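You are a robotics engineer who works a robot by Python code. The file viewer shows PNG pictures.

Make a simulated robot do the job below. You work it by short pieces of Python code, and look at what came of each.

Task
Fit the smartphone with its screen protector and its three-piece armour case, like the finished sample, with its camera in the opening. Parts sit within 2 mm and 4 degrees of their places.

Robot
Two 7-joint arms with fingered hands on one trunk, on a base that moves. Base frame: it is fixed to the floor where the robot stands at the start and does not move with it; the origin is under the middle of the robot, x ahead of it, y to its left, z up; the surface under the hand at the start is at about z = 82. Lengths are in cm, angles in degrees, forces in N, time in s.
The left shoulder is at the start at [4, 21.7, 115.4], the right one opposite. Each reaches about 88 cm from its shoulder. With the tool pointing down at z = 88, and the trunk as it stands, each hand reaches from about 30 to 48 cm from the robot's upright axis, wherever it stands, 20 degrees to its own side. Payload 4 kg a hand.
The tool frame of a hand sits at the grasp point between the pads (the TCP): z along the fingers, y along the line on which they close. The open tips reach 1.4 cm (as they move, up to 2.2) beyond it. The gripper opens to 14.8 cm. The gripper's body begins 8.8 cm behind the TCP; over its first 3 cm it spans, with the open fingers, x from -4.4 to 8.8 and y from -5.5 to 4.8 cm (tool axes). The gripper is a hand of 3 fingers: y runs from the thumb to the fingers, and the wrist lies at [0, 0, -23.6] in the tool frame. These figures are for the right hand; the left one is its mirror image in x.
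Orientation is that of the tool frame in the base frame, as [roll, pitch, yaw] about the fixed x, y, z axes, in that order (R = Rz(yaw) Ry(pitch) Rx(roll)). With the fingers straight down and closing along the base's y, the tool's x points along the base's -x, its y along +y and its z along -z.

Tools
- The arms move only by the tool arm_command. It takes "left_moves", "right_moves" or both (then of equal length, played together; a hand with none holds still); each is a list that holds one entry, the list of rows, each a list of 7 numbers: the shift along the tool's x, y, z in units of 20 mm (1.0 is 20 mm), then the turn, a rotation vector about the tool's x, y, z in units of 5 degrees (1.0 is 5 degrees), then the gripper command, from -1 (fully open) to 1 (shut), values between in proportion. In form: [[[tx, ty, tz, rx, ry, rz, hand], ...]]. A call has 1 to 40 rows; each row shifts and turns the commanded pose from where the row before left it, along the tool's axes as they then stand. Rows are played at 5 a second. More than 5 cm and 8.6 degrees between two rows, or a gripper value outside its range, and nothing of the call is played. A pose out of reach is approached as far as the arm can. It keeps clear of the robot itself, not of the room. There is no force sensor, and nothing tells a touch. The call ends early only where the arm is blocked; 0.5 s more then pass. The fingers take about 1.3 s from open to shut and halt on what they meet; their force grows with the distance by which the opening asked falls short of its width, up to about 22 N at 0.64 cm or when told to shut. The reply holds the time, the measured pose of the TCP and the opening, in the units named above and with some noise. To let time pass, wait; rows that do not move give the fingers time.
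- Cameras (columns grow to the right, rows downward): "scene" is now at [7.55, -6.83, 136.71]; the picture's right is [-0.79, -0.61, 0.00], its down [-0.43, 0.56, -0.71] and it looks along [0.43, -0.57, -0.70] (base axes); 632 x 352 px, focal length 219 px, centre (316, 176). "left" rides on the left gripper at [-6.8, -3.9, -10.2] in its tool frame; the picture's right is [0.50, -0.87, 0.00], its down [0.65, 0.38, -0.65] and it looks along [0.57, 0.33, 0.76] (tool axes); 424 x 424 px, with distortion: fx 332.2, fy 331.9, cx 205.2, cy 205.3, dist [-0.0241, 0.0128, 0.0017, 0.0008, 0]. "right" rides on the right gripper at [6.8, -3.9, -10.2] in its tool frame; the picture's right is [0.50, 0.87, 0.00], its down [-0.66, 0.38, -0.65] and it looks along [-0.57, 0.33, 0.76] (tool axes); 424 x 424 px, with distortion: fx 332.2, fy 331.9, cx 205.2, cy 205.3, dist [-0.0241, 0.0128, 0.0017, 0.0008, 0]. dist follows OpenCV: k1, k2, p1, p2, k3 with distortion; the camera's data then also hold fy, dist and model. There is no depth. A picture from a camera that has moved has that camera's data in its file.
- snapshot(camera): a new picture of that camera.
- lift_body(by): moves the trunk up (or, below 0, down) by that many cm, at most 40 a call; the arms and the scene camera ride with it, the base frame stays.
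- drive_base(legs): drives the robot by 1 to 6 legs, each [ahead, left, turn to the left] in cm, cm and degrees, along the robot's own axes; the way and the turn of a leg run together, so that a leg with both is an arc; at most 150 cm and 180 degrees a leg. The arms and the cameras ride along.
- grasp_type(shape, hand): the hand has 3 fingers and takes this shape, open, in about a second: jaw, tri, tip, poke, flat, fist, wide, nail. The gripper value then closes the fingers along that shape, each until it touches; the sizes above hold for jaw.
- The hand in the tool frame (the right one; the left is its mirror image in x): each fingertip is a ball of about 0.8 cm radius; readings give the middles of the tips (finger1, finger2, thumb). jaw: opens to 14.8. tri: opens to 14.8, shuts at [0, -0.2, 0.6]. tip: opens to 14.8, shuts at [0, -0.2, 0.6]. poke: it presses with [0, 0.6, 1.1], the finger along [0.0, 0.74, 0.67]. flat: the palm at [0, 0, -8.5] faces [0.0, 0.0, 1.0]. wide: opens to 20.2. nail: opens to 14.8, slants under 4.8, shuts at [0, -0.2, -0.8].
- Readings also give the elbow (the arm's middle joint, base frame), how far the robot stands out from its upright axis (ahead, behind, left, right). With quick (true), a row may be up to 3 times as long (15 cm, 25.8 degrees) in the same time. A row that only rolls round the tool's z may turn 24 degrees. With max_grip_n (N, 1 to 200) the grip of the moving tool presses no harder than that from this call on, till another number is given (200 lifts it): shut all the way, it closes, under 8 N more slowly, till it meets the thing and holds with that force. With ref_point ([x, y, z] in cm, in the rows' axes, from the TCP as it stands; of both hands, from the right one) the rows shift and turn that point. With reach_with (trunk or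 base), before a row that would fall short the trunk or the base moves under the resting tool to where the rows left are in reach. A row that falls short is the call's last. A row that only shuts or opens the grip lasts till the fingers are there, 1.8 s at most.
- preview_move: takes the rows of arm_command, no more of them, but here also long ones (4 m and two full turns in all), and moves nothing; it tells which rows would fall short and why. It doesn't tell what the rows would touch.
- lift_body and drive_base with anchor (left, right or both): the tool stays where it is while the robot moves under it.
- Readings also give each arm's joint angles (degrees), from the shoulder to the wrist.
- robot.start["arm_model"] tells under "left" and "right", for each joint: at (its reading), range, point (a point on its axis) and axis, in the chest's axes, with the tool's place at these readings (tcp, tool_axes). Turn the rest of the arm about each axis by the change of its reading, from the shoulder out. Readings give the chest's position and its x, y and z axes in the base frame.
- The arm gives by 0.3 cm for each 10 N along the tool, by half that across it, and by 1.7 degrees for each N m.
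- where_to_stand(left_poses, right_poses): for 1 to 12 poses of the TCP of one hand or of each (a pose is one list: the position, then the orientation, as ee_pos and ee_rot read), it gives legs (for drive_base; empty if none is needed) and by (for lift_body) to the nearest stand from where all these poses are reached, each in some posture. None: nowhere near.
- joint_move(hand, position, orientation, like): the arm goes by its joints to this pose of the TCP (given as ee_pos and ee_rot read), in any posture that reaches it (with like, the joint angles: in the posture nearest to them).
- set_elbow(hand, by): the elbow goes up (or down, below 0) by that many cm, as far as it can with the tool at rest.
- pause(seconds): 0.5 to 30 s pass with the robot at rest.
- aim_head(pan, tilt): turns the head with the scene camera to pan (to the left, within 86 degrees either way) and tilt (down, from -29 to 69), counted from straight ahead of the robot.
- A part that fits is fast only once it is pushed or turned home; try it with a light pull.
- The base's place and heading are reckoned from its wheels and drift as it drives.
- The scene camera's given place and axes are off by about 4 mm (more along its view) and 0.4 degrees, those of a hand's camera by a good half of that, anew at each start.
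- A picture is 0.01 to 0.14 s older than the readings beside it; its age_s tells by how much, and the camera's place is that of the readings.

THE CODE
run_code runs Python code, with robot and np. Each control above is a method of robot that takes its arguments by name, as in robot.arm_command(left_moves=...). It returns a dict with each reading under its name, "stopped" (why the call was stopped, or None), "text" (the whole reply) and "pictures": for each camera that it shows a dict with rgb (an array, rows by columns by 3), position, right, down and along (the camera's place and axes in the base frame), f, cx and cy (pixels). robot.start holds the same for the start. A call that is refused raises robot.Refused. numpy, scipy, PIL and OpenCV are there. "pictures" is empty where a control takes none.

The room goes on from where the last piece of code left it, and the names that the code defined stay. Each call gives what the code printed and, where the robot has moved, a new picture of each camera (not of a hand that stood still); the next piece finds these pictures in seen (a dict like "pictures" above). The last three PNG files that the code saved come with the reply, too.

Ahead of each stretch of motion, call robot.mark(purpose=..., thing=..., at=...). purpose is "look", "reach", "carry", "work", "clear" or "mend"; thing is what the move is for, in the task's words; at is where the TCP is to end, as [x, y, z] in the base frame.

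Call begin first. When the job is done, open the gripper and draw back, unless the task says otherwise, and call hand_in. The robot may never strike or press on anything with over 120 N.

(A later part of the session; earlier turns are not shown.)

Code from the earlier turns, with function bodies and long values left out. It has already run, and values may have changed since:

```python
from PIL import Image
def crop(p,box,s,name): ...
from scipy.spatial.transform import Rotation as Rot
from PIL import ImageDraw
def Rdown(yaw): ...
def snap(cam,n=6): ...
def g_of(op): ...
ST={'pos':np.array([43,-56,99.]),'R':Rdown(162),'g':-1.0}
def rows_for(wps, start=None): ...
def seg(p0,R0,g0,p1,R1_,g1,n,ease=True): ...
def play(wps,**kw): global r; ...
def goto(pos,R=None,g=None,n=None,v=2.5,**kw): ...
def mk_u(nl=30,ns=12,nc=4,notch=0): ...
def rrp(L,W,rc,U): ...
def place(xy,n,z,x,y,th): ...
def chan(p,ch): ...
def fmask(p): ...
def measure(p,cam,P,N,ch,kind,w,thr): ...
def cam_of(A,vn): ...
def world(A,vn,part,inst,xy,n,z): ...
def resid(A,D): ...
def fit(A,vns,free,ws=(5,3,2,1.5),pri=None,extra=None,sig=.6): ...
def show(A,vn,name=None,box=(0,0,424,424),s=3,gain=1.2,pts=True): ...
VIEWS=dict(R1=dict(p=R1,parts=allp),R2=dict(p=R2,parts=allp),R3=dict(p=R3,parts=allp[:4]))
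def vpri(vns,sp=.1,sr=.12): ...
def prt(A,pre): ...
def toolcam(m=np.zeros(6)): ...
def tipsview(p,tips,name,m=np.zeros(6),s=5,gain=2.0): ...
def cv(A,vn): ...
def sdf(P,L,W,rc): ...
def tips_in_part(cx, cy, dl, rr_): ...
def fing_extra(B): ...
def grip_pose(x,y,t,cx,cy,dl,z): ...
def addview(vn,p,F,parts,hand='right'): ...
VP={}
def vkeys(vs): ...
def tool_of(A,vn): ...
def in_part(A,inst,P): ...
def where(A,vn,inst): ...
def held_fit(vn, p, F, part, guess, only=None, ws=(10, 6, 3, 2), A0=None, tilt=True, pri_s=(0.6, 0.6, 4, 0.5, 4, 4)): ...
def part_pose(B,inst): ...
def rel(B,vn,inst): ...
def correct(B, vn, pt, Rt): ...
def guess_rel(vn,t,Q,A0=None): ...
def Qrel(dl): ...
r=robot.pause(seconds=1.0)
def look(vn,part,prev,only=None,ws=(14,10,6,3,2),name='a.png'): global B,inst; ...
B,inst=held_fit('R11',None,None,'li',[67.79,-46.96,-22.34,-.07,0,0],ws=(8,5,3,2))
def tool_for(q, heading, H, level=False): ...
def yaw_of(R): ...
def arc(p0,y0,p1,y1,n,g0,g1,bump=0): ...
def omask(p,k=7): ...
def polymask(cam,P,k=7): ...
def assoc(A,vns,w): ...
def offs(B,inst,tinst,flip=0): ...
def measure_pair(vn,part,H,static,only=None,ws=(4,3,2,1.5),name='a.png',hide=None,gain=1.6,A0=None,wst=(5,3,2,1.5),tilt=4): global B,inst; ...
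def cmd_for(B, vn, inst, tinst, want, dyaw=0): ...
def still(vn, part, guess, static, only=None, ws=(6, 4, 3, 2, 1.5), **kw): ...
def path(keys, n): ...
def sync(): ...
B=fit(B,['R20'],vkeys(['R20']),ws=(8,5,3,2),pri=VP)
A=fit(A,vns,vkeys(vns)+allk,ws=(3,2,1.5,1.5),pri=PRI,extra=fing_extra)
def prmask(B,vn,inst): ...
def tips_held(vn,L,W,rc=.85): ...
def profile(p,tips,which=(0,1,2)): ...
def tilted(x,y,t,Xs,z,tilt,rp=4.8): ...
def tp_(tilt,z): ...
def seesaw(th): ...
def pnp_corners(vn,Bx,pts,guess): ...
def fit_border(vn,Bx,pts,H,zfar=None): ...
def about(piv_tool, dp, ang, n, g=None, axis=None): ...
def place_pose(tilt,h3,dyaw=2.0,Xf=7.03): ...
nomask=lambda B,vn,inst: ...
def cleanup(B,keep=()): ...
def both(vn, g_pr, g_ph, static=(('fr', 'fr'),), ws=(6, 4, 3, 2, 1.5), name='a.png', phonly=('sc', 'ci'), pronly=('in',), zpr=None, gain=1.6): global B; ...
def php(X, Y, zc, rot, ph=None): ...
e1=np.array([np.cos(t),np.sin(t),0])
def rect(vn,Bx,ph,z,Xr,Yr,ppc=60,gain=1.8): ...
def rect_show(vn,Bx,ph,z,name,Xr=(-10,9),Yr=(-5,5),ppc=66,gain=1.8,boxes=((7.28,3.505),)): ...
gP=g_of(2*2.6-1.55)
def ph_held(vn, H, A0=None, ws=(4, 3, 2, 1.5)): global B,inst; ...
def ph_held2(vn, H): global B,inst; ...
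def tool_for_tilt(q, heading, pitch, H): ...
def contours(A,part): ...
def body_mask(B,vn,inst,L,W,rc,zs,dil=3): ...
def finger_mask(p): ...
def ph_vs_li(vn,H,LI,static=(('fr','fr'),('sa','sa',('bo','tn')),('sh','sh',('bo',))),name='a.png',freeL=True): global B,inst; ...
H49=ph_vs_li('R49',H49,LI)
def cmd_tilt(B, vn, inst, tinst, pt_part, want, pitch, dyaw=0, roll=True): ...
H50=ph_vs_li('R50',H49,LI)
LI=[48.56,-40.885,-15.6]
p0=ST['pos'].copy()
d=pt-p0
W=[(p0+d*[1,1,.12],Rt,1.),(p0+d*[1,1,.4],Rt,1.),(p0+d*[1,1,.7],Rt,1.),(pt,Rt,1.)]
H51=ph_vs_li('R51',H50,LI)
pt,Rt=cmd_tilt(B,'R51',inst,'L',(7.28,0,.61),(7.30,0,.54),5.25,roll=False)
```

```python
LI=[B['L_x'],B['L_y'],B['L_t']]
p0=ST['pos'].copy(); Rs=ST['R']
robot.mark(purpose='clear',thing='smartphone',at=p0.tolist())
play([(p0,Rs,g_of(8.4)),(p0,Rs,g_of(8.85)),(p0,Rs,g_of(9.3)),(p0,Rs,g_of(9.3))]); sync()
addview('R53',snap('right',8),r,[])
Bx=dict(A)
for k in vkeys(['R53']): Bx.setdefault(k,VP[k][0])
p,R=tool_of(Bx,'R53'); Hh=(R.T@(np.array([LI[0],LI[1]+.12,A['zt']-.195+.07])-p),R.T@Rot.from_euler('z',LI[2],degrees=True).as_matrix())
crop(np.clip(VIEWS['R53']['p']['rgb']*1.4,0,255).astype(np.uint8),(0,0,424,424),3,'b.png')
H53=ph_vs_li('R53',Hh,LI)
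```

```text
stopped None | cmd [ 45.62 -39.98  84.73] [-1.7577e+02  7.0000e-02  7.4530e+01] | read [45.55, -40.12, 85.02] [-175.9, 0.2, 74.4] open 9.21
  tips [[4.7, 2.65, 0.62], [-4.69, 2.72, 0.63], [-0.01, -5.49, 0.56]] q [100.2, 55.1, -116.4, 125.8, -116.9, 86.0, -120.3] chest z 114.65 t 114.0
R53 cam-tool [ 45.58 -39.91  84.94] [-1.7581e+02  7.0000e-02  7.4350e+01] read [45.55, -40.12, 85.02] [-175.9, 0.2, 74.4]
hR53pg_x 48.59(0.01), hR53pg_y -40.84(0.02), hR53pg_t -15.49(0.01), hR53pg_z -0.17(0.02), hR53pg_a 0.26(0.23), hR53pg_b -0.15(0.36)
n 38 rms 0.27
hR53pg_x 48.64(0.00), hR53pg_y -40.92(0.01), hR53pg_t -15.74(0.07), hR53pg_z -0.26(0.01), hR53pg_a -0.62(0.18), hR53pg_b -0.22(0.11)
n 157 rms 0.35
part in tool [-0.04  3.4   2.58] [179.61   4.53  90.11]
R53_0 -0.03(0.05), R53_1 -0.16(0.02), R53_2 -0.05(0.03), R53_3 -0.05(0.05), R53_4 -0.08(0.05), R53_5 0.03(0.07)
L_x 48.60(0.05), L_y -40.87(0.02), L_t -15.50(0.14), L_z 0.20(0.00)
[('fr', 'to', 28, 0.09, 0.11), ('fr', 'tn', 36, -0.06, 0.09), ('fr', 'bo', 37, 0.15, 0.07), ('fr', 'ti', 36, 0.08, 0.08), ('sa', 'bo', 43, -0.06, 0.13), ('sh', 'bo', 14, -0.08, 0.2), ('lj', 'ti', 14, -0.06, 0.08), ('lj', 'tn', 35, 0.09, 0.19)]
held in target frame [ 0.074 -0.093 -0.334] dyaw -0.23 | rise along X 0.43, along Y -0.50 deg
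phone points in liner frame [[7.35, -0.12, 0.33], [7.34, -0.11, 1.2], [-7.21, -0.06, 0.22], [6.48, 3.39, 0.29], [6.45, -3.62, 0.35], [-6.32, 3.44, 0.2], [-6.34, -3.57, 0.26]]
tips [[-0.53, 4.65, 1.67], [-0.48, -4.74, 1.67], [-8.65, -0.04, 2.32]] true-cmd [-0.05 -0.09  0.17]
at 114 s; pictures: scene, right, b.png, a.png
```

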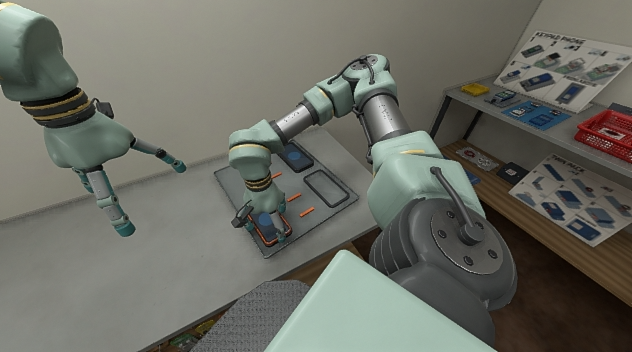

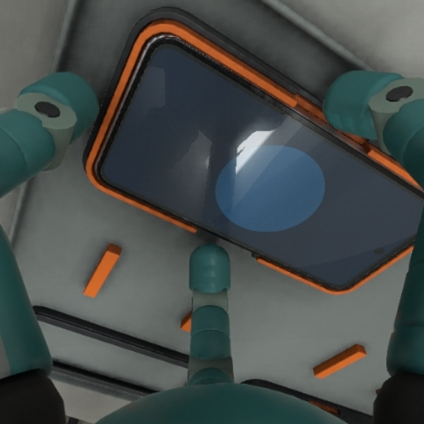

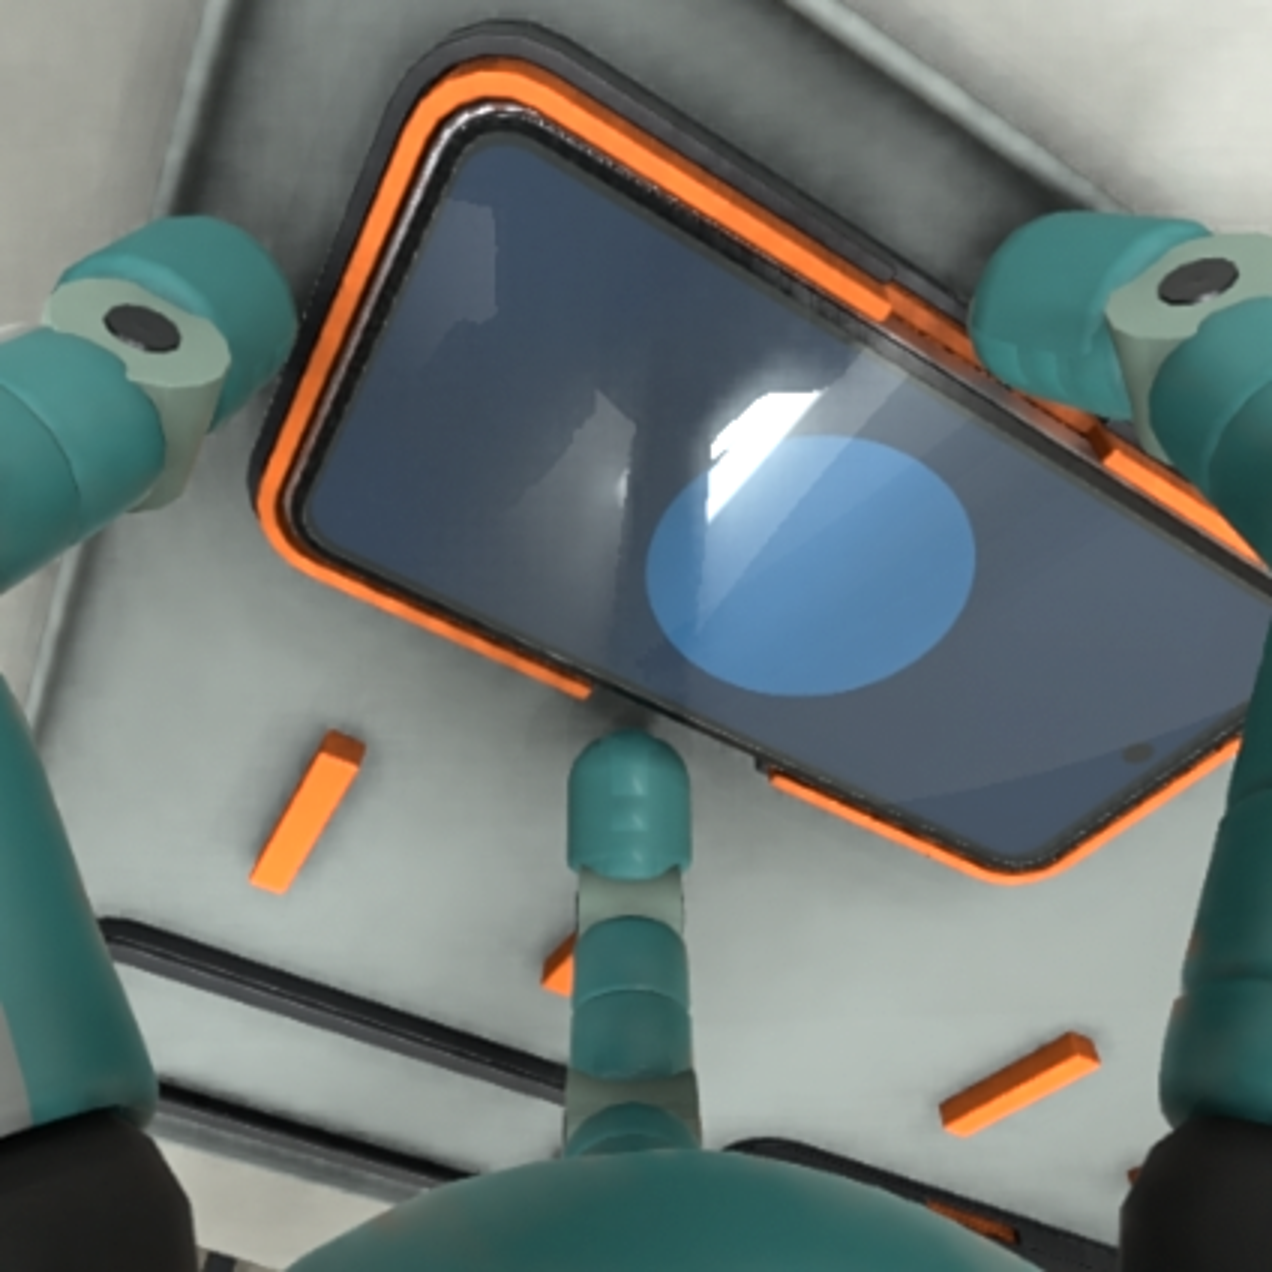

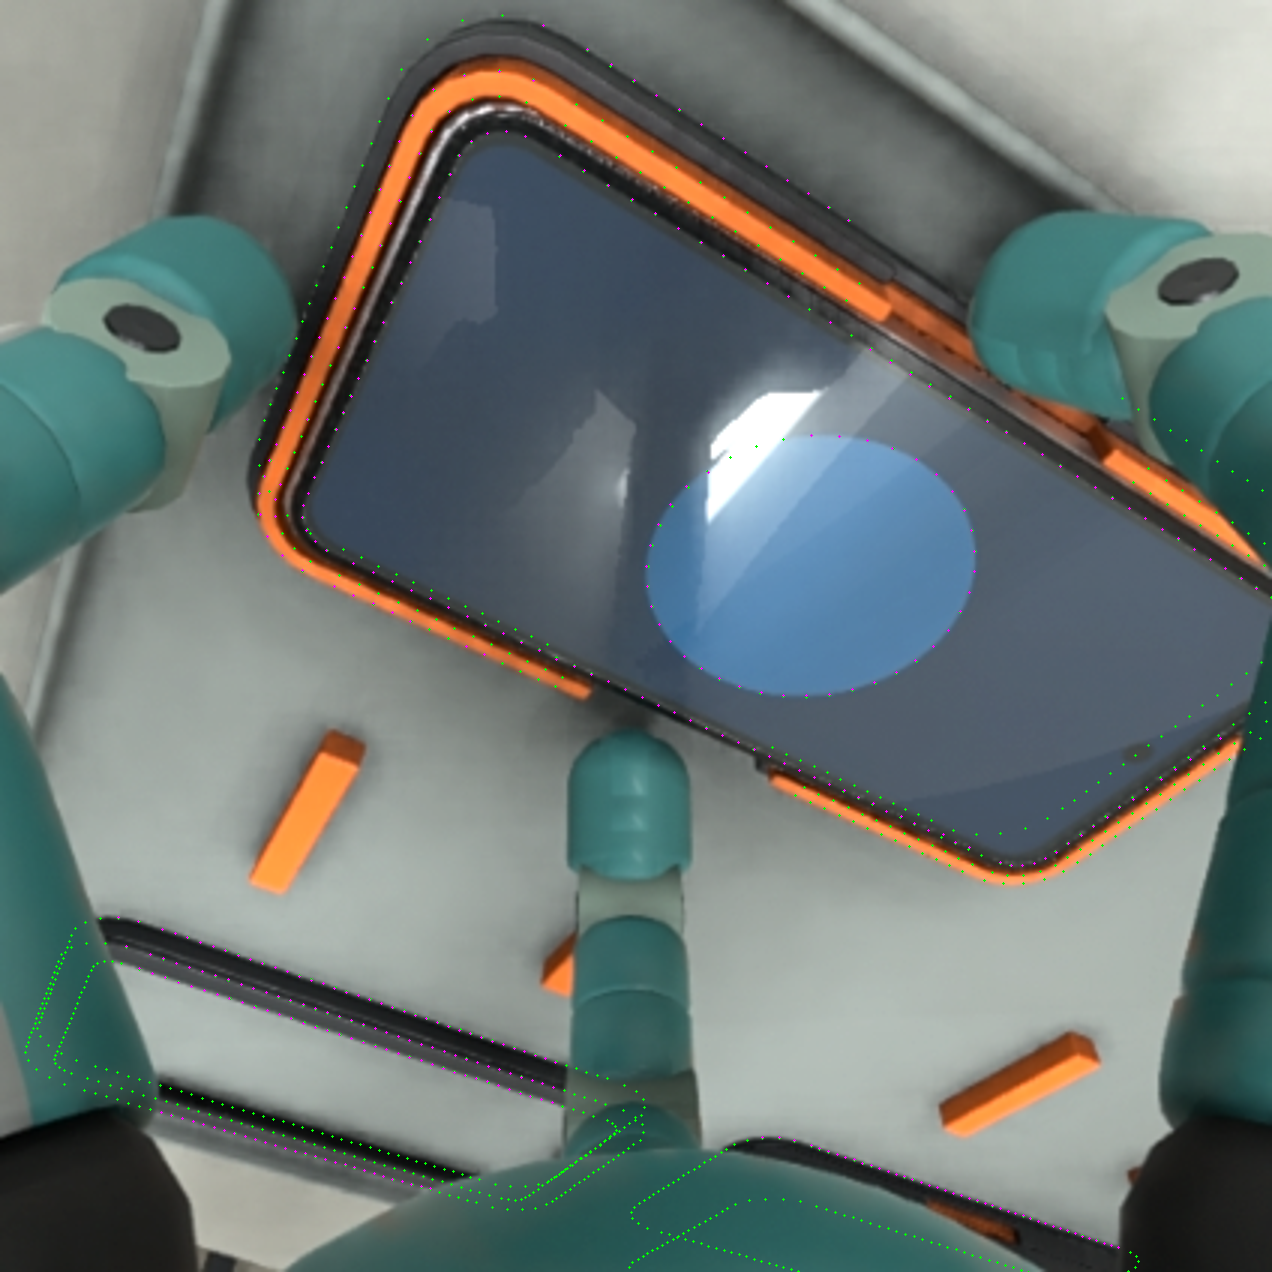

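```python
LI=[B['L_x'],B['L_y'],B['L_t']]
def seated(vn,LI,z=-.195,name='b.png',free_z=False):
    global B
    V=VIEWS[vn]; base=[e for e in V['parts'] if e[0]!='pg' and e[1] not in('P','G')]
    B.update(P_x=LI[0],P_y=LI[1],P_t=LI[2],P_z=z)
    V['parts']=[('ph','P',('ci',))]; B=fit(B,[vn],['P_x','P_y']+(['P_z'] if free_z else []),ws=(4,3,2,1.5)); D1=B['_D']; prt(B,'P_')
    B.update(G_x=B['P_x'],G_y=B['P_y'],G_t=LI[2]+.2,G_z=B['P_z']+A['ph_h']-.6)
    V['parts']=[('pr','G',('in',))]; B=fit(B,[vn],['G_x','G_y','G_t']+(['G_z'] if free_z else []),ws=(2,2,1.5,1.2)); prt(B,'G_'); B['_D']=B['_D']+D1
    print([(e[1],e[4],len(x),round(float(np.mean(x)),2),round(float(np.std(x)),2)) for e,x in zip(B['_D'],resid(B,B['_D']))])
    print('phone in liner',in_part(B,'L',[B['P_x'],B['P_y'],0])[0,:2].round(3),'glass on phone',in_part(B,'P',[B['G_x'],B['G_y'],0])[0,:2].round(3),'glass yaw to liner %.2f'%(B['G_t']-B['L_t']))
    V['parts']=base+[('ph','P',('ci',)),('pr','G',('in',))]
    if name: rect_show(vn,B,LI,1.37,name,Xr=(-9,9),boxes=((7.36,3.576),(7.6,3.82)),gain=1.5)
seated('R53',LI,free_z=True); seated('R53',LI)
```

```text
P_x 48.61(0.01), P_y -40.93(0.02), P_t -15.50(0.00), P_z -0.29(0.03)
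G_x 48.65(0.00), G_y -40.90(0.01), G_t -15.56(0.05), G_z 0.62(0.01)
[('pr', 'in', 121, 0.07, 0.27), ('ph', 'ci', 38, -0.02, 0.3)]
phone in liner [ 0.024 -0.056] glass on phone [0.031 0.043] glass yaw to liner -0.06
P_x 48.57(0.01), P_y -40.88(0.01), P_t -15.50(0.00), P_z -0.20(0.00)
G_x 48.66(0.01), G_y -40.88(0.00), G_t -15.56(0.06), G_z 0.69(0.00)
[('pr', 'in', 121, 0.46, 0.38), ('ph', 'ci', 38, 0.38, 0.37)]
phone in liner [-0.03  -0.018] glass on phone [0.085 0.025] glass yaw to liner -0.06
at 114 s; pictures: b.png
```

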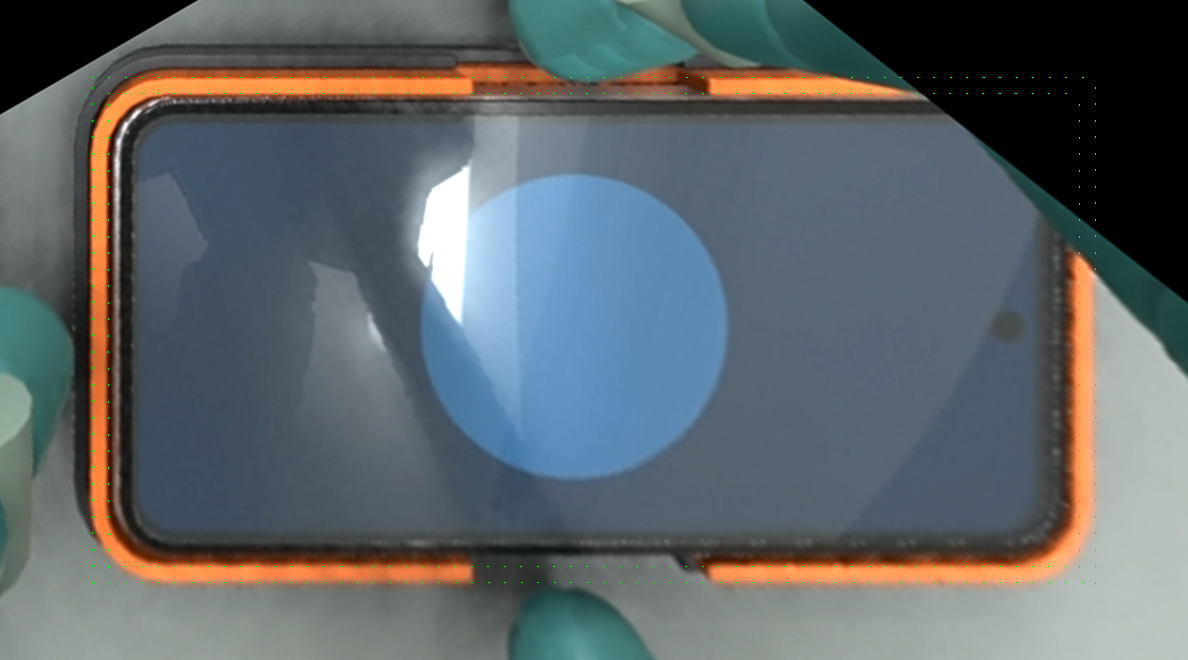

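```python
p0=ST['pos'].copy(); Rs=ST['R'].copy(); gO=ST['g']; Rl=Rdown(74.4)
pc=np.array([LI[0]+.02,LI[1]+.06,0.]); zc=A['zt']+1.37+1.40-.1
robot.mark(purpose='work',thing='smartphone, pressed home in the liner',at=(pc+[0,0,zc]).tolist())
rv=Rot.from_matrix(Rs.T@Rl).as_rotvec(); Ri=lambda s:Rs@Rot.from_rotvec(rv*s).as_matrix()
pa=p0+[0,0,1.55]+e1*.5
W=[(p0+[0,0,.5],Ri(.1),gO),(p0+[0,0,1.15]+e1*.1,Ri(.35),gO),(pa,Ri(.6),gO+.05)]+seg(pa,Ri(.6),gO+.05,pc+[0,0,zc+.9],Rl,gP,4)
W+=[(pc+[0,0,zc+h],Rl,gP) for h in(.55,.25,0,-.25,-.5,-.7,-.8,-.8,-.8)]
play(W,max_grip_n=200); sync()
addview('R54',snap('right',8),r,[])
def case_view(vn,LI,static=(('fr','fr'),('sa','sa',('bo',)),('sh','sh',('bo',)))):
    global B
    B=dict(A); V=VIEWS[vn]
    for k in vkeys([vn]): B.setdefault(k,VP[k][0])
    m=finger_mask(V['p']); V['hide']={k:m for k in('fr','sa','sh','lj','pr','ph')}; V['parts']=list(static)
    B=fit(B,[vn],vkeys([vn]),ws=(4,3,2),pri=VP)
    B.update(L_x=LI[0],L_y=LI[1],L_t=LI[2],L_z=.2); V['parts']=list(static)+[('lj','L')]
    pri=dict(VP); pri.update(L_x=(LI[0],.15),L_y=(LI[1],.15),L_t=(LI[2],.4))
    B=fit(B,[vn],vkeys([vn])+['L_x','L_y','L_t'],ws=(4,3,2,1.5),pri=pri); prt(B,vn+'_'); prt(B,'L_')
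    p,R=tool_of(B,vn); print('tips',in_part(B,'L',p+np.array(V['F']['right_fingertips'])@R.T).round(2).tolist(),'true-cmd',(p-ST['pos']).round(2))
case_view('R54',LI); seated('R54',[B['L_x'],B['L_y'],B['L_t']],z=-.25,free_z=True); show(B,'R54','a.png',s=3,gain=1.4)
```

```text
stopped None | cmd [ 48.62 -40.81  84.29] [180.    0.   74.4] | read [48.69, -40.77, 85.13] [179.9, -0.1, 74.3] open 3.74
  tips [[2.16, 1.35, 0.49], [-2.24, 1.24, 0.5], [0.0, -2.55, 0.48]] q [100.6, 54.5, -116.2, 122.3, -119.1, 85.2, -122.0] chest z 114.71 t 117.8
R54 cam-tool [ 48.66 -40.82  85.25] [-1.7997e+02 -1.6000e-01  7.4390e+01] read [48.69, -40.77, 85.13] [179.9, -0.1, 74.3]
R54_0 0.01(0.04), R54_1 -0.02(0.01), R54_2 -0.10(0.01), R54_3 -0.10(0.02), R54_4 -0.04(0.04), R54_5 0.01(0.06)
L_x 48.66(0.03), L_y -40.87(0.01), L_t -15.57(0.08), L_z 0.20(0.00)
tips [[1.37, 2.18, 2.26], [1.25, -2.22, 2.24], [-2.53, 0.02, 2.26]] true-cmd [ 0.05 -0.04  0.87]
P_x 48.67(0.01), P_y -40.89(0.02), P_t -15.57(0.00), P_z -0.27(0.03)
G_x 48.74(0.00), G_y -40.85(0.01), G_t -15.53(0.09), G_z 0.66(0.01)
[('pr', 'in', 76, 0.05, 0.19), ('ph', 'ci', 21, -0.0, 0.16)]
phone in liner [ 0.023 -0.022] glass on phone [0.05  0.057] glass yaw to liner 0.04
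at 118 s; pictures: scene, right, b.png, a.png
```

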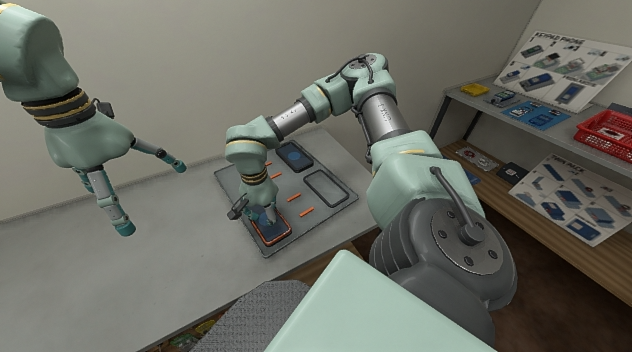

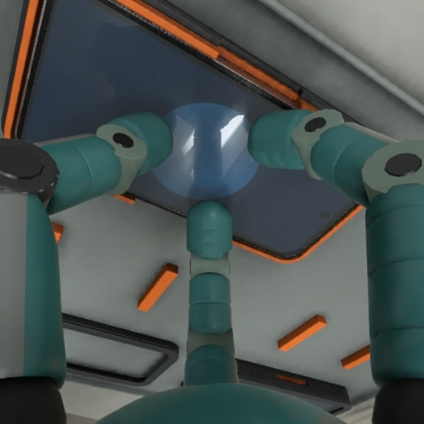

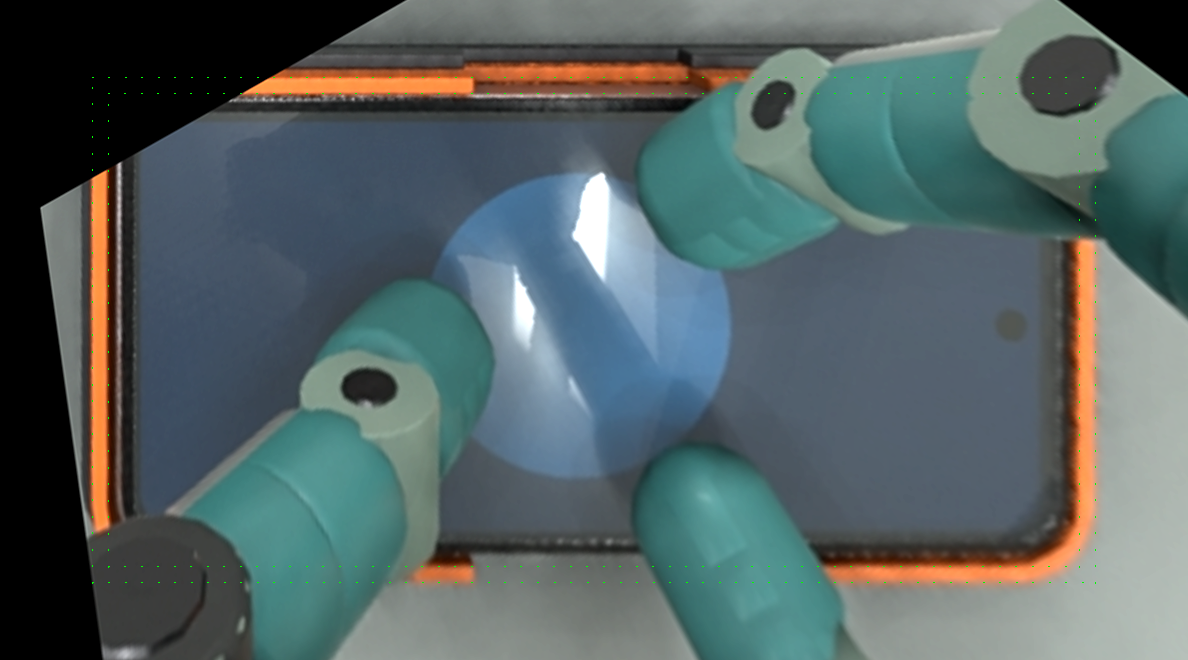

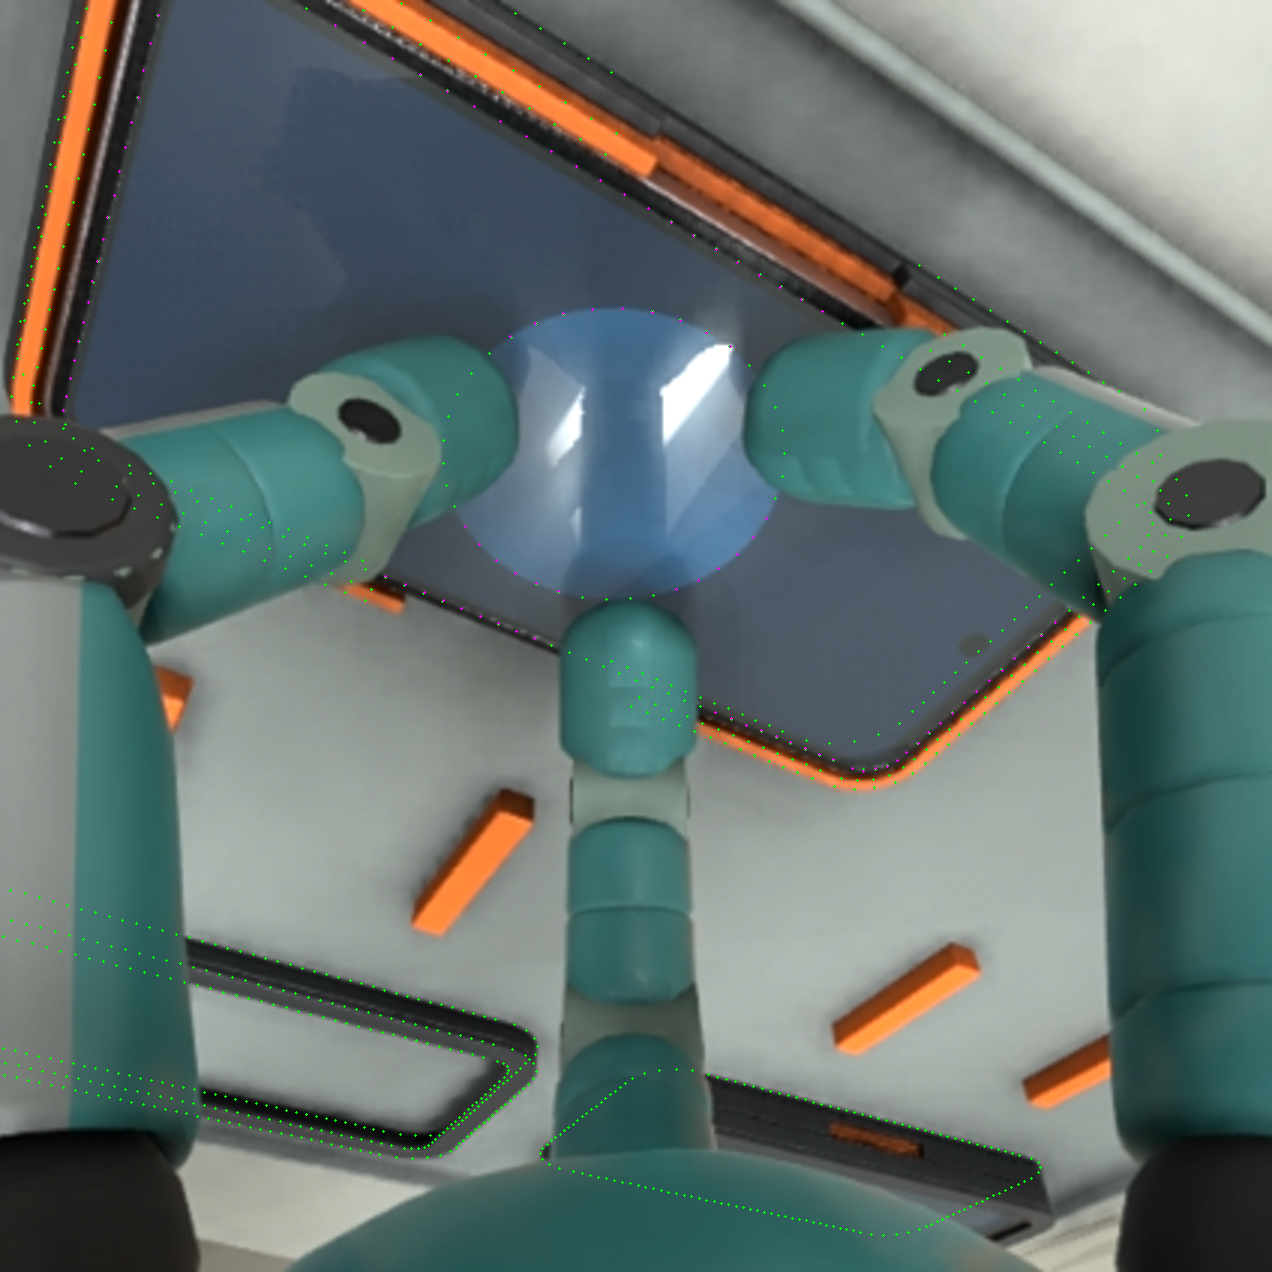

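```python
LI=[B['L_x'],B['L_y'],B['L_t']]
names=['R%d'%i for i in range(16,40)]
for n_ in names:
    F=VIEWS[n_]['F']; tp=np.array(F['right_fingertips'])
    print(n_,F.get('time'),F['right_ee_pos'],F['right_ee_rot'],'r',np.linalg.norm(tp[:,:2],axis=1).round(2),'z',tp[:,2].round(2),[k for k in F if 'open' in k] and F[[k for k in F if 'open' in k and 'right' in k][0]])
for j,nm in enumerate(['a.png','b.png']):
    M=Image.new('RGB',(4*330,3*330)); d=ImageDraw.Draw(M)
    for i,n_ in enumerate(names[12*j:12*j+12]):
        M.paste(Image.fromarray(np.clip(VIEWS[n_]['p']['rgb']*1.4,0,255).astype(np.uint8)).resize((330,330)),((i%4)*330,(i//4)*330)); d.text(((i%4)*330+5,(i//4)*330+5),n_,fill=(255,255,0))
    M.save(nm)
print(list(F.keys()))
```

```text
R16 None [52.77, -42.29, 85.13] [-179.7, 0.2, 12.9] r [3.78 5.03 5.33] z [0.68 0.59 0.62] 8.06
R17 None [52.84, -42.36, 84.46] [-179.7, 0.2, 12.9] r [3.8  5.03 5.33] z [0.59 0.59 0.62] 8.05
R18 None [52.85, -42.33, 86.2] [-179.7, 0.2, 12.9] r [5.84 5.88 5.93] z [0.55 0.54 0.6 ] 9.97
R19 None [48.2, -40.73, 84.38] [-179.9, -0.1, 12.9] r [2.25 2.31 2.16] z [0.48 0.59 0.59] 3.06
R20 None [67.01, -57.19, 85.89] [-179.9, 0.2, 14.4] r [5.4  5.46 5.45] z [0.54 0.61 0.63] 9.31
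R21 None [66.97, -56.82, 83.98] [-179.8, 0.2, 14.9] r [5.4  5.46 5.45] z [0.54 0.61 0.63] 9.31
R22 None [67.0, -56.86, 83.85] [-179.9, 0.2, 14.9] r [4.63 4.79 4.58] z [0.54 0.54 0.61] 7.72
R23 None [66.82, -57.0, 85.12] [-179.9, 0.2, 14.9] r [3.39 3.45 3.33] z [0.59 0.53 0.52] 5.04
R24 None [66.82, -57.0, 85.12] [-179.9, 0.2, 14.9] r [3.39 3.45 3.33] z [0.59 0.53 0.52] 5.04
R25 None [66.87, -56.83, 83.88] [179.9, 0.0, 15.3] r [5.33 5.35 5.28] z [0.57 0.59 0.57] 9.02
R26 None [66.02, -56.66, 84.62] [172.8, -11.9, 15.9] r [5.41 5.35 5.28] z [0.57 0.59 0.57] 9.04
R27 None [66.21, -56.63, 84.54] [172.9, -12.0, 15.8] r [3.84 4.95 4.65] z [0.6  0.57 0.54] 7.48
R28 None [66.21, -56.63, 84.54] [172.9, -12.0, 15.9] r [1.98 4.95 4.65] z [0.58 0.57 0.54] 6.55
R29 None [66.21, -56.68, 85.33] [173.0, -12.1, 15.9] r [0.58 4.84 4.59] z [0.54 0.53 0.6 ] 5.75
R30 None [66.21, -56.68, 85.33] [173.0, -12.1, 15.9] r [0.58 4.84 4.59] z [0.54 0.53 0.6 ] 5.75
R31 None [66.32, -56.85, 84.4] [175.1, -8.2, 14.6] r [5.15 5.32 5.29] z [0.6  0.66 0.57] 8.98
R32 None [66.39, -56.45, 84.4] [175.5, -8.2, 15.4] r [3.29 4.57 4.21] z [0.32 0.5  0.64] 6.73
R33 None [66.48, -56.56, 84.73] [175.2, -8.2, 15.5] r [5.46 5.42 5.48] z [0.66 0.57 0.57] 9.3
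R34 None [66.24, -56.78, 84.1] [179.7, -1.1, 15.1] r [5.05 5.08 5.14] z [0.62 0.58 0.6 ] 8.56
R35 None [66.35, -56.81, 84.03] [179.7, -1.1, 15.1] r [3.72 3.85 3.91] z [0.52 0.53 0.55] 6.25
R36 None [66.18, -56.82, 85.32] [173.6, -10.5, 16.0] r [3.72 3.85 3.91] z [0.52 0.53 0.55] 6.25
R37 None [48.93, -51.85, 86.51] [175.8, -7.0, 16.8] r [3.73 3.76 3.87] z [0.55 0.47 0.52] 6.15
R38 None [49.01, -51.83, 85.6] [-179.4, 1.2, 16.8] r [3.57 3.86 3.66] z [0.64 0.58 0.62] 5.79
R39 None [47.31, -51.45, 85.28] [178.8, -2.1, 16.7] r [5.27 5.27 5.32] z [0.51 0.61 0.59] 8.88
['stopped', 'text', 'clock', 'left_ee_pos', 'left_ee_rot', 'left_opening', 'left_shape', 'left_fingertips', 'left_joint angles', 'left_elbow', 'right_ee_pos', 'right_ee_rot', 'right_opening', 'right_shape', 'right_fingertips', 'right_joint angles', 'right_elbow', "right joints allow a turn about the tool's z of", 'trunk travel left (down, up)', 'robot x, y, heading', 'stands out', 'chest position', 'chest axes', 'head pan, tilt', 'pictures']
at 118 s; pictures: a.png, b.png
```

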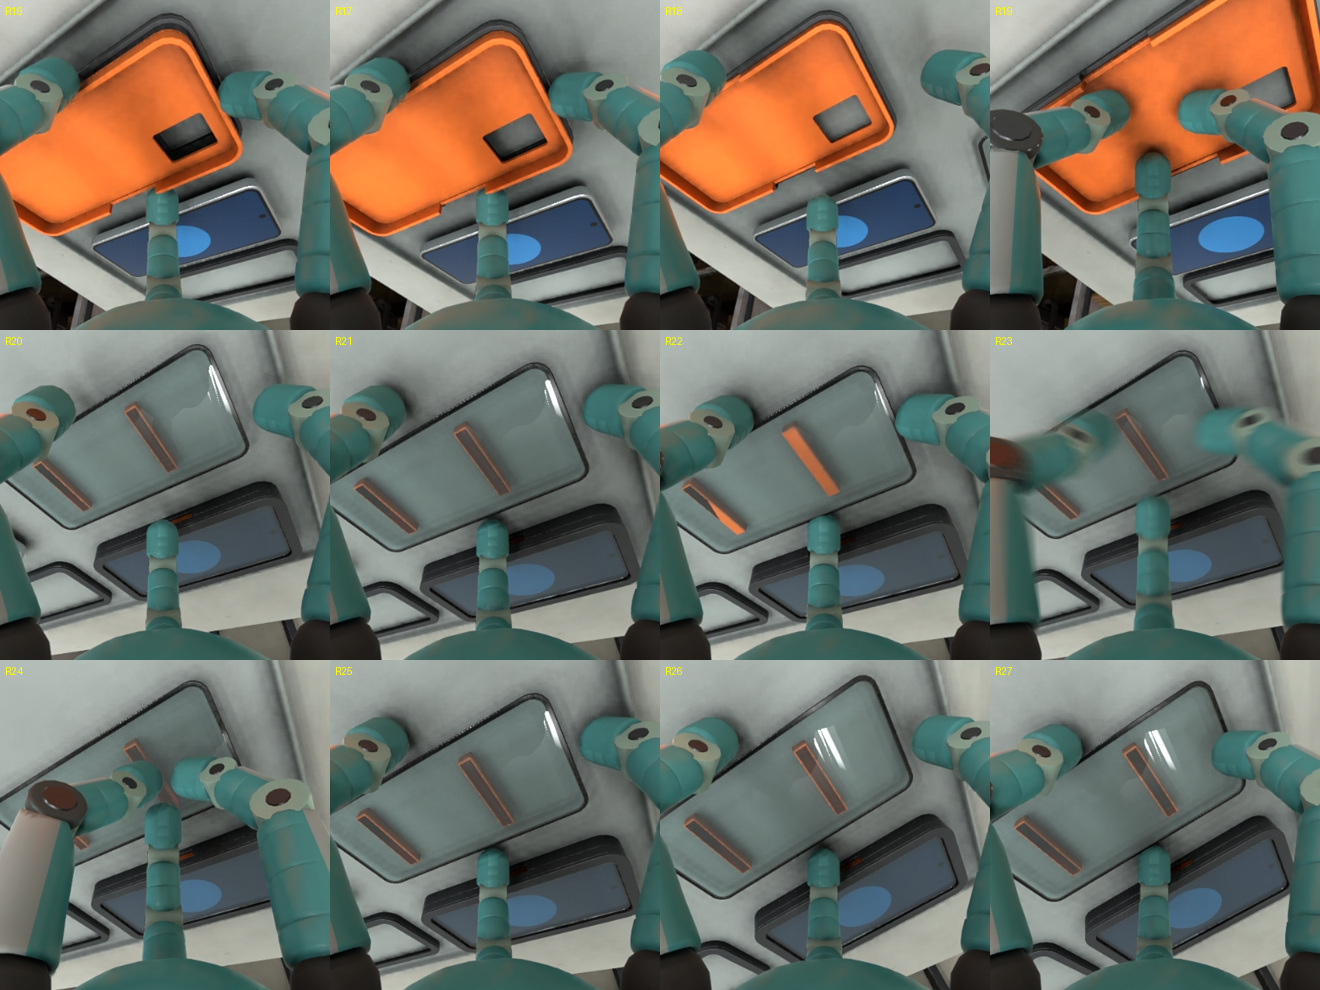

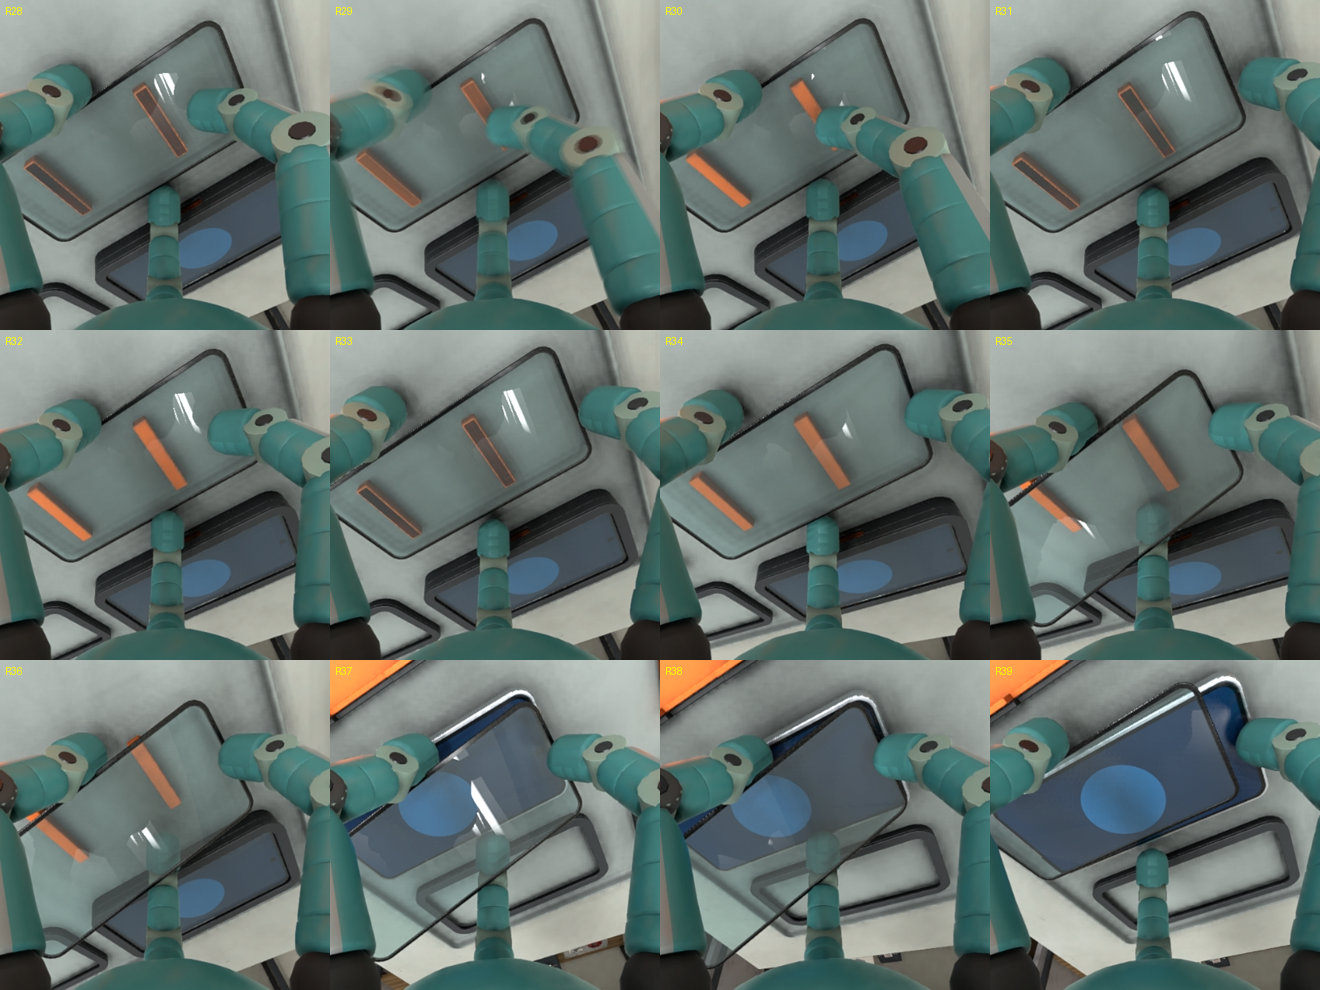

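```python
def old_glass(vn,guesses):
    best=None
    V=VIEWS[vn]; V['hide']={'pr':finger_mask(V['p'])}
    for gs in guesses:
        Bx=dict(A)
        for k in vkeys([vn]): Bx.setdefault(k,VP[k][0])
        for k,v in zip('xytzab',gs): Bx['T_'+k]=v
        V['parts']=[('pr','T',('ri',))]
        try:
            Bx=fit(Bx,[vn],['T_'+k for k in 'xytzab'],ws=(12,8,5,3),pri={'T_'+k:(v,s) for k,v,s in zip('xytzab',gs,(.6,.6,4,.5,4,4))})
            V['parts']=[('pr','T',('in','ot','ob'))]
            Bx=fit(Bx,[vn],['T_'+k for k in 'xytzab'],ws=(2,1.5),pri={'T_'+k:(v,s) for k,v,s in zip('xytzab',gs,(.6,.6,4,.5,4,4))})
        except Exception as e: continue
        e=np.concatenate(resid(Bx,Bx['_D'])); sc=np.sum(np.abs(e)<.5)
        if best is None or sc>best[0]: best=(sc,Bx,np.std(e))
    sc,Bx,sd=best; p,R=tool_of(Bx,vn); q,Q=part_pose(Bx,'T'); T=(p+np.array(V['F']['right_fingertips'])@R.T-q)@Q
    print(vn,sc,round(sd,2),[round(float(Bx['T_'+k]),2) for k in 'xytzab'],'tips in glass',T.round(2).tolist(),'tip z over tray',((p+np.array(V['F']['right_fingertips'])@R.T)[:,2]-A['zt']).round(2))
    return Bx
G0=[A['pr_x'],A['pr_y'],A['pr_t']]
for vn in ['R21','R22','R25','R27','R28','R30','R31','R32','R33','R34']:
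    Bx=old_glass(vn,[G0+[0,0,0],[G0[0]-.4,G0[1]+.1,G0[2],0,0,0],[G0[0]-.3,G0[1],G0[2],.4,0,-3],[G0[0]-.3,G0[1],G0[2],.7,0,0]])
```

```text
R21 187 0.37 [63.89, -56.17, -15.37, 0.01, -0.09, 0.14] tips in glass [[8.46, 0.23, 1.05], [0.35, -4.58, 0.98], [0.34, 4.88, 1.0]] tip z over tray [1.04 0.99 0.99]
R22 131 0.42 [63.84, -56.15, -15.48, -0.08, -0.36, 0.27] tips in glass [[7.87, 0.21, 0.97], [1.02, -4.08, 0.95], [0.92, 4.11, 0.93]] tip z over tray [0.87 0.9  0.82]
R25 179 0.36 [63.79, -56.05, -14.89, -0.09, -0.34, 0.14] tips in glass [[8.46, 0.12, 0.98], [0.47, -4.51, 0.92], [0.49, 4.72, 0.99]] tip z over tray [0.88 0.86 0.87]
R27 99 0.39 [63.89, -56.3, -16.67, -0.02, 1.43, 0.57] tips in glass [[6.08, 0.55, 2.58], [0.16, -3.99, 1.11], [-0.03, 4.34, 0.97]] tip z over tray [2.47 1.01 1.04]
R28 93 0.46 [63.92, -56.24, -16.31, 0.02, 0.75, 0.41] tips in glass [[4.28, 0.33, 2.06], [0.13, -4.07, 1.03], [-0.01, 4.26, 0.97]] tip z over tray [2.05 1.   1.04]
R30 100 0.41 [63.95, -56.32, -16.67, -0.01, 0.99, 0.56] tips in glass [[2.88, 0.24, 2.51], [0.14, -3.99, 1.82], [-0.0, 4.19, 1.66]] tip z over tray [2.46 1.75 1.71]
R31 131 0.46 [63.96, -55.92, -15.01, -0.08, -0.19, 0.21] tips in glass [[7.65, -0.46, 2.27], [-0.07, -4.86, 0.89], [0.08, 4.37, 1.0]] tip z over tray [2.18 0.84 0.91]
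R32 128 0.35 [64.2, -56.22, -14.43, -0.01, 0.04, -0.34] tips in glass [[5.51, 0.21, 2.27], [0.23, -3.83, 1.25], [0.27, 3.89, 1.11]] tip z over tray [2.29 1.23 1.11]
R33 173 0.42 [64.3, -56.24, -14.66, 0.05, 0.08, -0.17] tips in glass [[7.64, 0.22, 2.52], [-0.46, -4.49, 1.29], [-0.43, 4.96, 1.28]] tip z over tray [2.59 1.33 1.33]
R34 116 0.44 [64.17, -56.28, -15.38, 0.23, 1.62, 5.26] tips in glass [[7.07, 0.04, 1.56], [-0.48, -4.34, 0.72], [-0.56, 4.48, 0.71]] tip z over tray [1.11 0.98 1.  ]
at 118 s; pictures: none, as the robot has not moved
```

```python
p0=ST['pos'].copy(); Rs=ST['R']
FR=[A['fr_x'],A['fr_y'],A['fr_t']]
t=np.radians(FR[2]); e1=np.array([np.cos(t),np.sin(t),0]); e2=np.array([-np.sin(t),np.cos(t),0])
robot.mark(purpose='clear',thing='smartphone',at=[p0[0],p0[1]-.5,87.6])
play([(p0+[0,0,.7],Rs,gP),(p0+[0,0,1.6],Rs,gP),(p0+[0,-.15,2.6],Rs,gP),(p0+[0,-.5,3.3],Rs,gP)]); sync()
pb=np.array([FR[0],FR[1],A['zt']])+e2*3.745
robot.mark(purpose='reach',thing='front frame of the armour case',at=(pb+[0,0,.3]).tolist())
r=robot.grasp_type(shape='nail',hand='right'); ST['g']=-1.
print(r['text'])
W=path([(pb+[0,0,3.4],ST['yaw']-89.8,g_of(2.2))],14)
print(robot.preview_move(right_moves=[rows_for(W)])['text'])
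```

```text
stopped None | cmd [ 48.62 -41.31  87.59] [180.    0.   74.4] | read [48.56, -41.33, 87.84] [179.9, -0.1, 74.3] open 3.64
  tips [[2.35, 1.27, 0.61], [-2.24, 1.31, 0.66], [-0.02, -2.66, 0.63]] q [104.4, 55.9, -115.5, 123.3, -116.9, 88.4, -124.4] chest z 114.73 t 119.0
clock: 119.9
left_ee_pos: [57.59, -21.81, 106.05]
left_ee_rot: [-180.0, -0.1, 179.9]
left_opening: 14.8
left_shape: jaw
left_fingertips: [[-7.14, 4.03, 0.62], [7.08, 4.1, 0.58], [0.02, -8.22, 0.58]]
left_joint angles: [110.9, -1.0, -94.0, 72.1, -106.0, 112.8, -54.2]
left_elbow: [46.53, 4.08, 127.78]
right_ee_pos: [48.56, -41.33, 87.82]
right_ee_rot: [179.9, 0.0, 74.3]
right_opening: 14.09
right_shape: nail
right_fingertips: [[6.96, 3.97, 0.75], [-6.98, 4.01, 0.56], [0.02, -8.11, 0.73]]
right_joint angles: [104.4, 55.8, -115.5, 123.3, -116.9, 88.4, -124.4]
right_elbow: [34.65, -64.4, 119.16]
trunk travel left (down, up): [-31.9, 18.7]
robot x, y, heading: [8.25, -13.57, -0.2]
stands out: [59.0, 27.6, 27.6, 57.9]
chest position: [8.58, -14.22, 114.73]
chest axes: [[1.0, 0.0002, -0.0045], [-0.0002, 1.0, 0.0018], [0.0045, -0.0018, 1.0]]
head pan, tilt: [-52.5, 44.3]
every row is in reach
right fingertips at the last pose, as now bent (base frame): [[49.5, -63.6, 85.3], [35.9, -59.8, 85.3], [46.0, -49.9, 85.3]]
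at 120 s; pictures: scene, right
```

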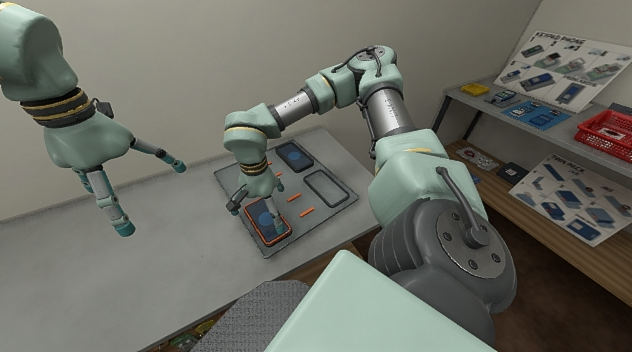

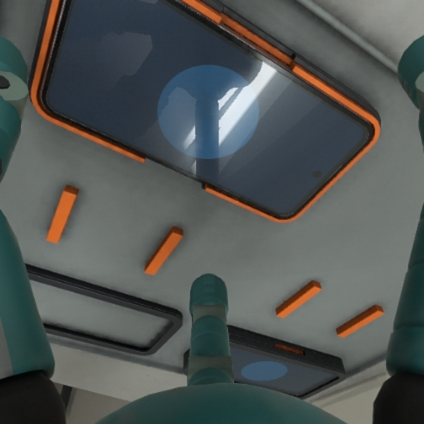

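```python
addview('R55',snap('right',8),r,[])
case_view('R55',LI,static=(('fr','fr'),('sa','sa'))); seated('R55',[B['L_x'],B['L_y'],B['L_t']],z=-.25,free_z=True)
LI=[B['L_x'],B['L_y'],B['L_t']]; B55=dict(B)
W=path([((ST['pos']+pb)/2*[1,1,0]+[0,0,87.6],ST['yaw']-45,g_of(5.5)),(pb+[0,0,3.0],ST['yaw']-89.8,g_of(2.2))],14)
play(W); sync()
addview('R56',snap('right',8),r,[])
crop(np.clip(VIEWS['R56']['p']['rgb']*1.5,0,255).astype(np.uint8),(0,0,424,424),3,'a.png')
s=snap('scene',6); crop(s,(260,110,400,230),8,'c.png')
```

```text
R55 cam-tool [ 48.62 -41.38  87.93] [-1.7988e+02  1.0000e-02  7.4180e+01] read [48.56, -41.33, 87.82] [179.9, 0.0, 74.3]
R55_0 -0.00(0.04), R55_1 0.01(0.03), R55_2 -0.15(0.01), R55_3 -0.02(0.03), R55_4 -0.07(0.03), R55_5 0.13(0.05)
L_x 48.67(0.02), L_y -40.83(0.02), L_t -15.54(0.06), L_z 0.20(0.00)
tips [[4.11, 6.42, 4.62], [4.11, -7.52, 4.81], [-7.99, -0.49, 4.65]] true-cmd [ 0.02 -0.06  0.2 ]
P_x 48.68(0.01), P_y -40.86(0.02), P_t -15.54(0.00), P_z -0.25(0.03)
G_x 48.75(0.01), G_y -40.84(0.01), G_t -15.71(0.07), G_z 0.68(0.01)
[('pr', 'in', 117, 0.11, 0.35), ('ph', 'ci', 39, -0.0, 0.17)]
phone in liner [ 0.02  -0.025] glass on phone [0.059 0.041] glass yaw to liner -0.18
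stopped None | cmd [ 43.87 -57.77  85.42] [180.    0.  -15.4] | read [43.82, -57.88, 85.67] [-179.9, 0.1, -15.4] open 2.03
  tips [[1.11, 0.65, -1.07], [-1.32, 0.77, -1.11], [0.0, -1.7, -1.01]] q [96.7, 82.3, -110.1, 118.4, -123.5, 92.7, -65.7] chest z 115.79 t 123.4
R56 cam-tool [ 43.78 -57.83  85.7 ] [-1.7988e+02  1.3000e-01 -1.5350e+01] read [43.82, -57.88, 85.67] [-179.9, 0.1, -15.4]
at 123 s; pictures: scene, right, b.png, a.png, c.png
```

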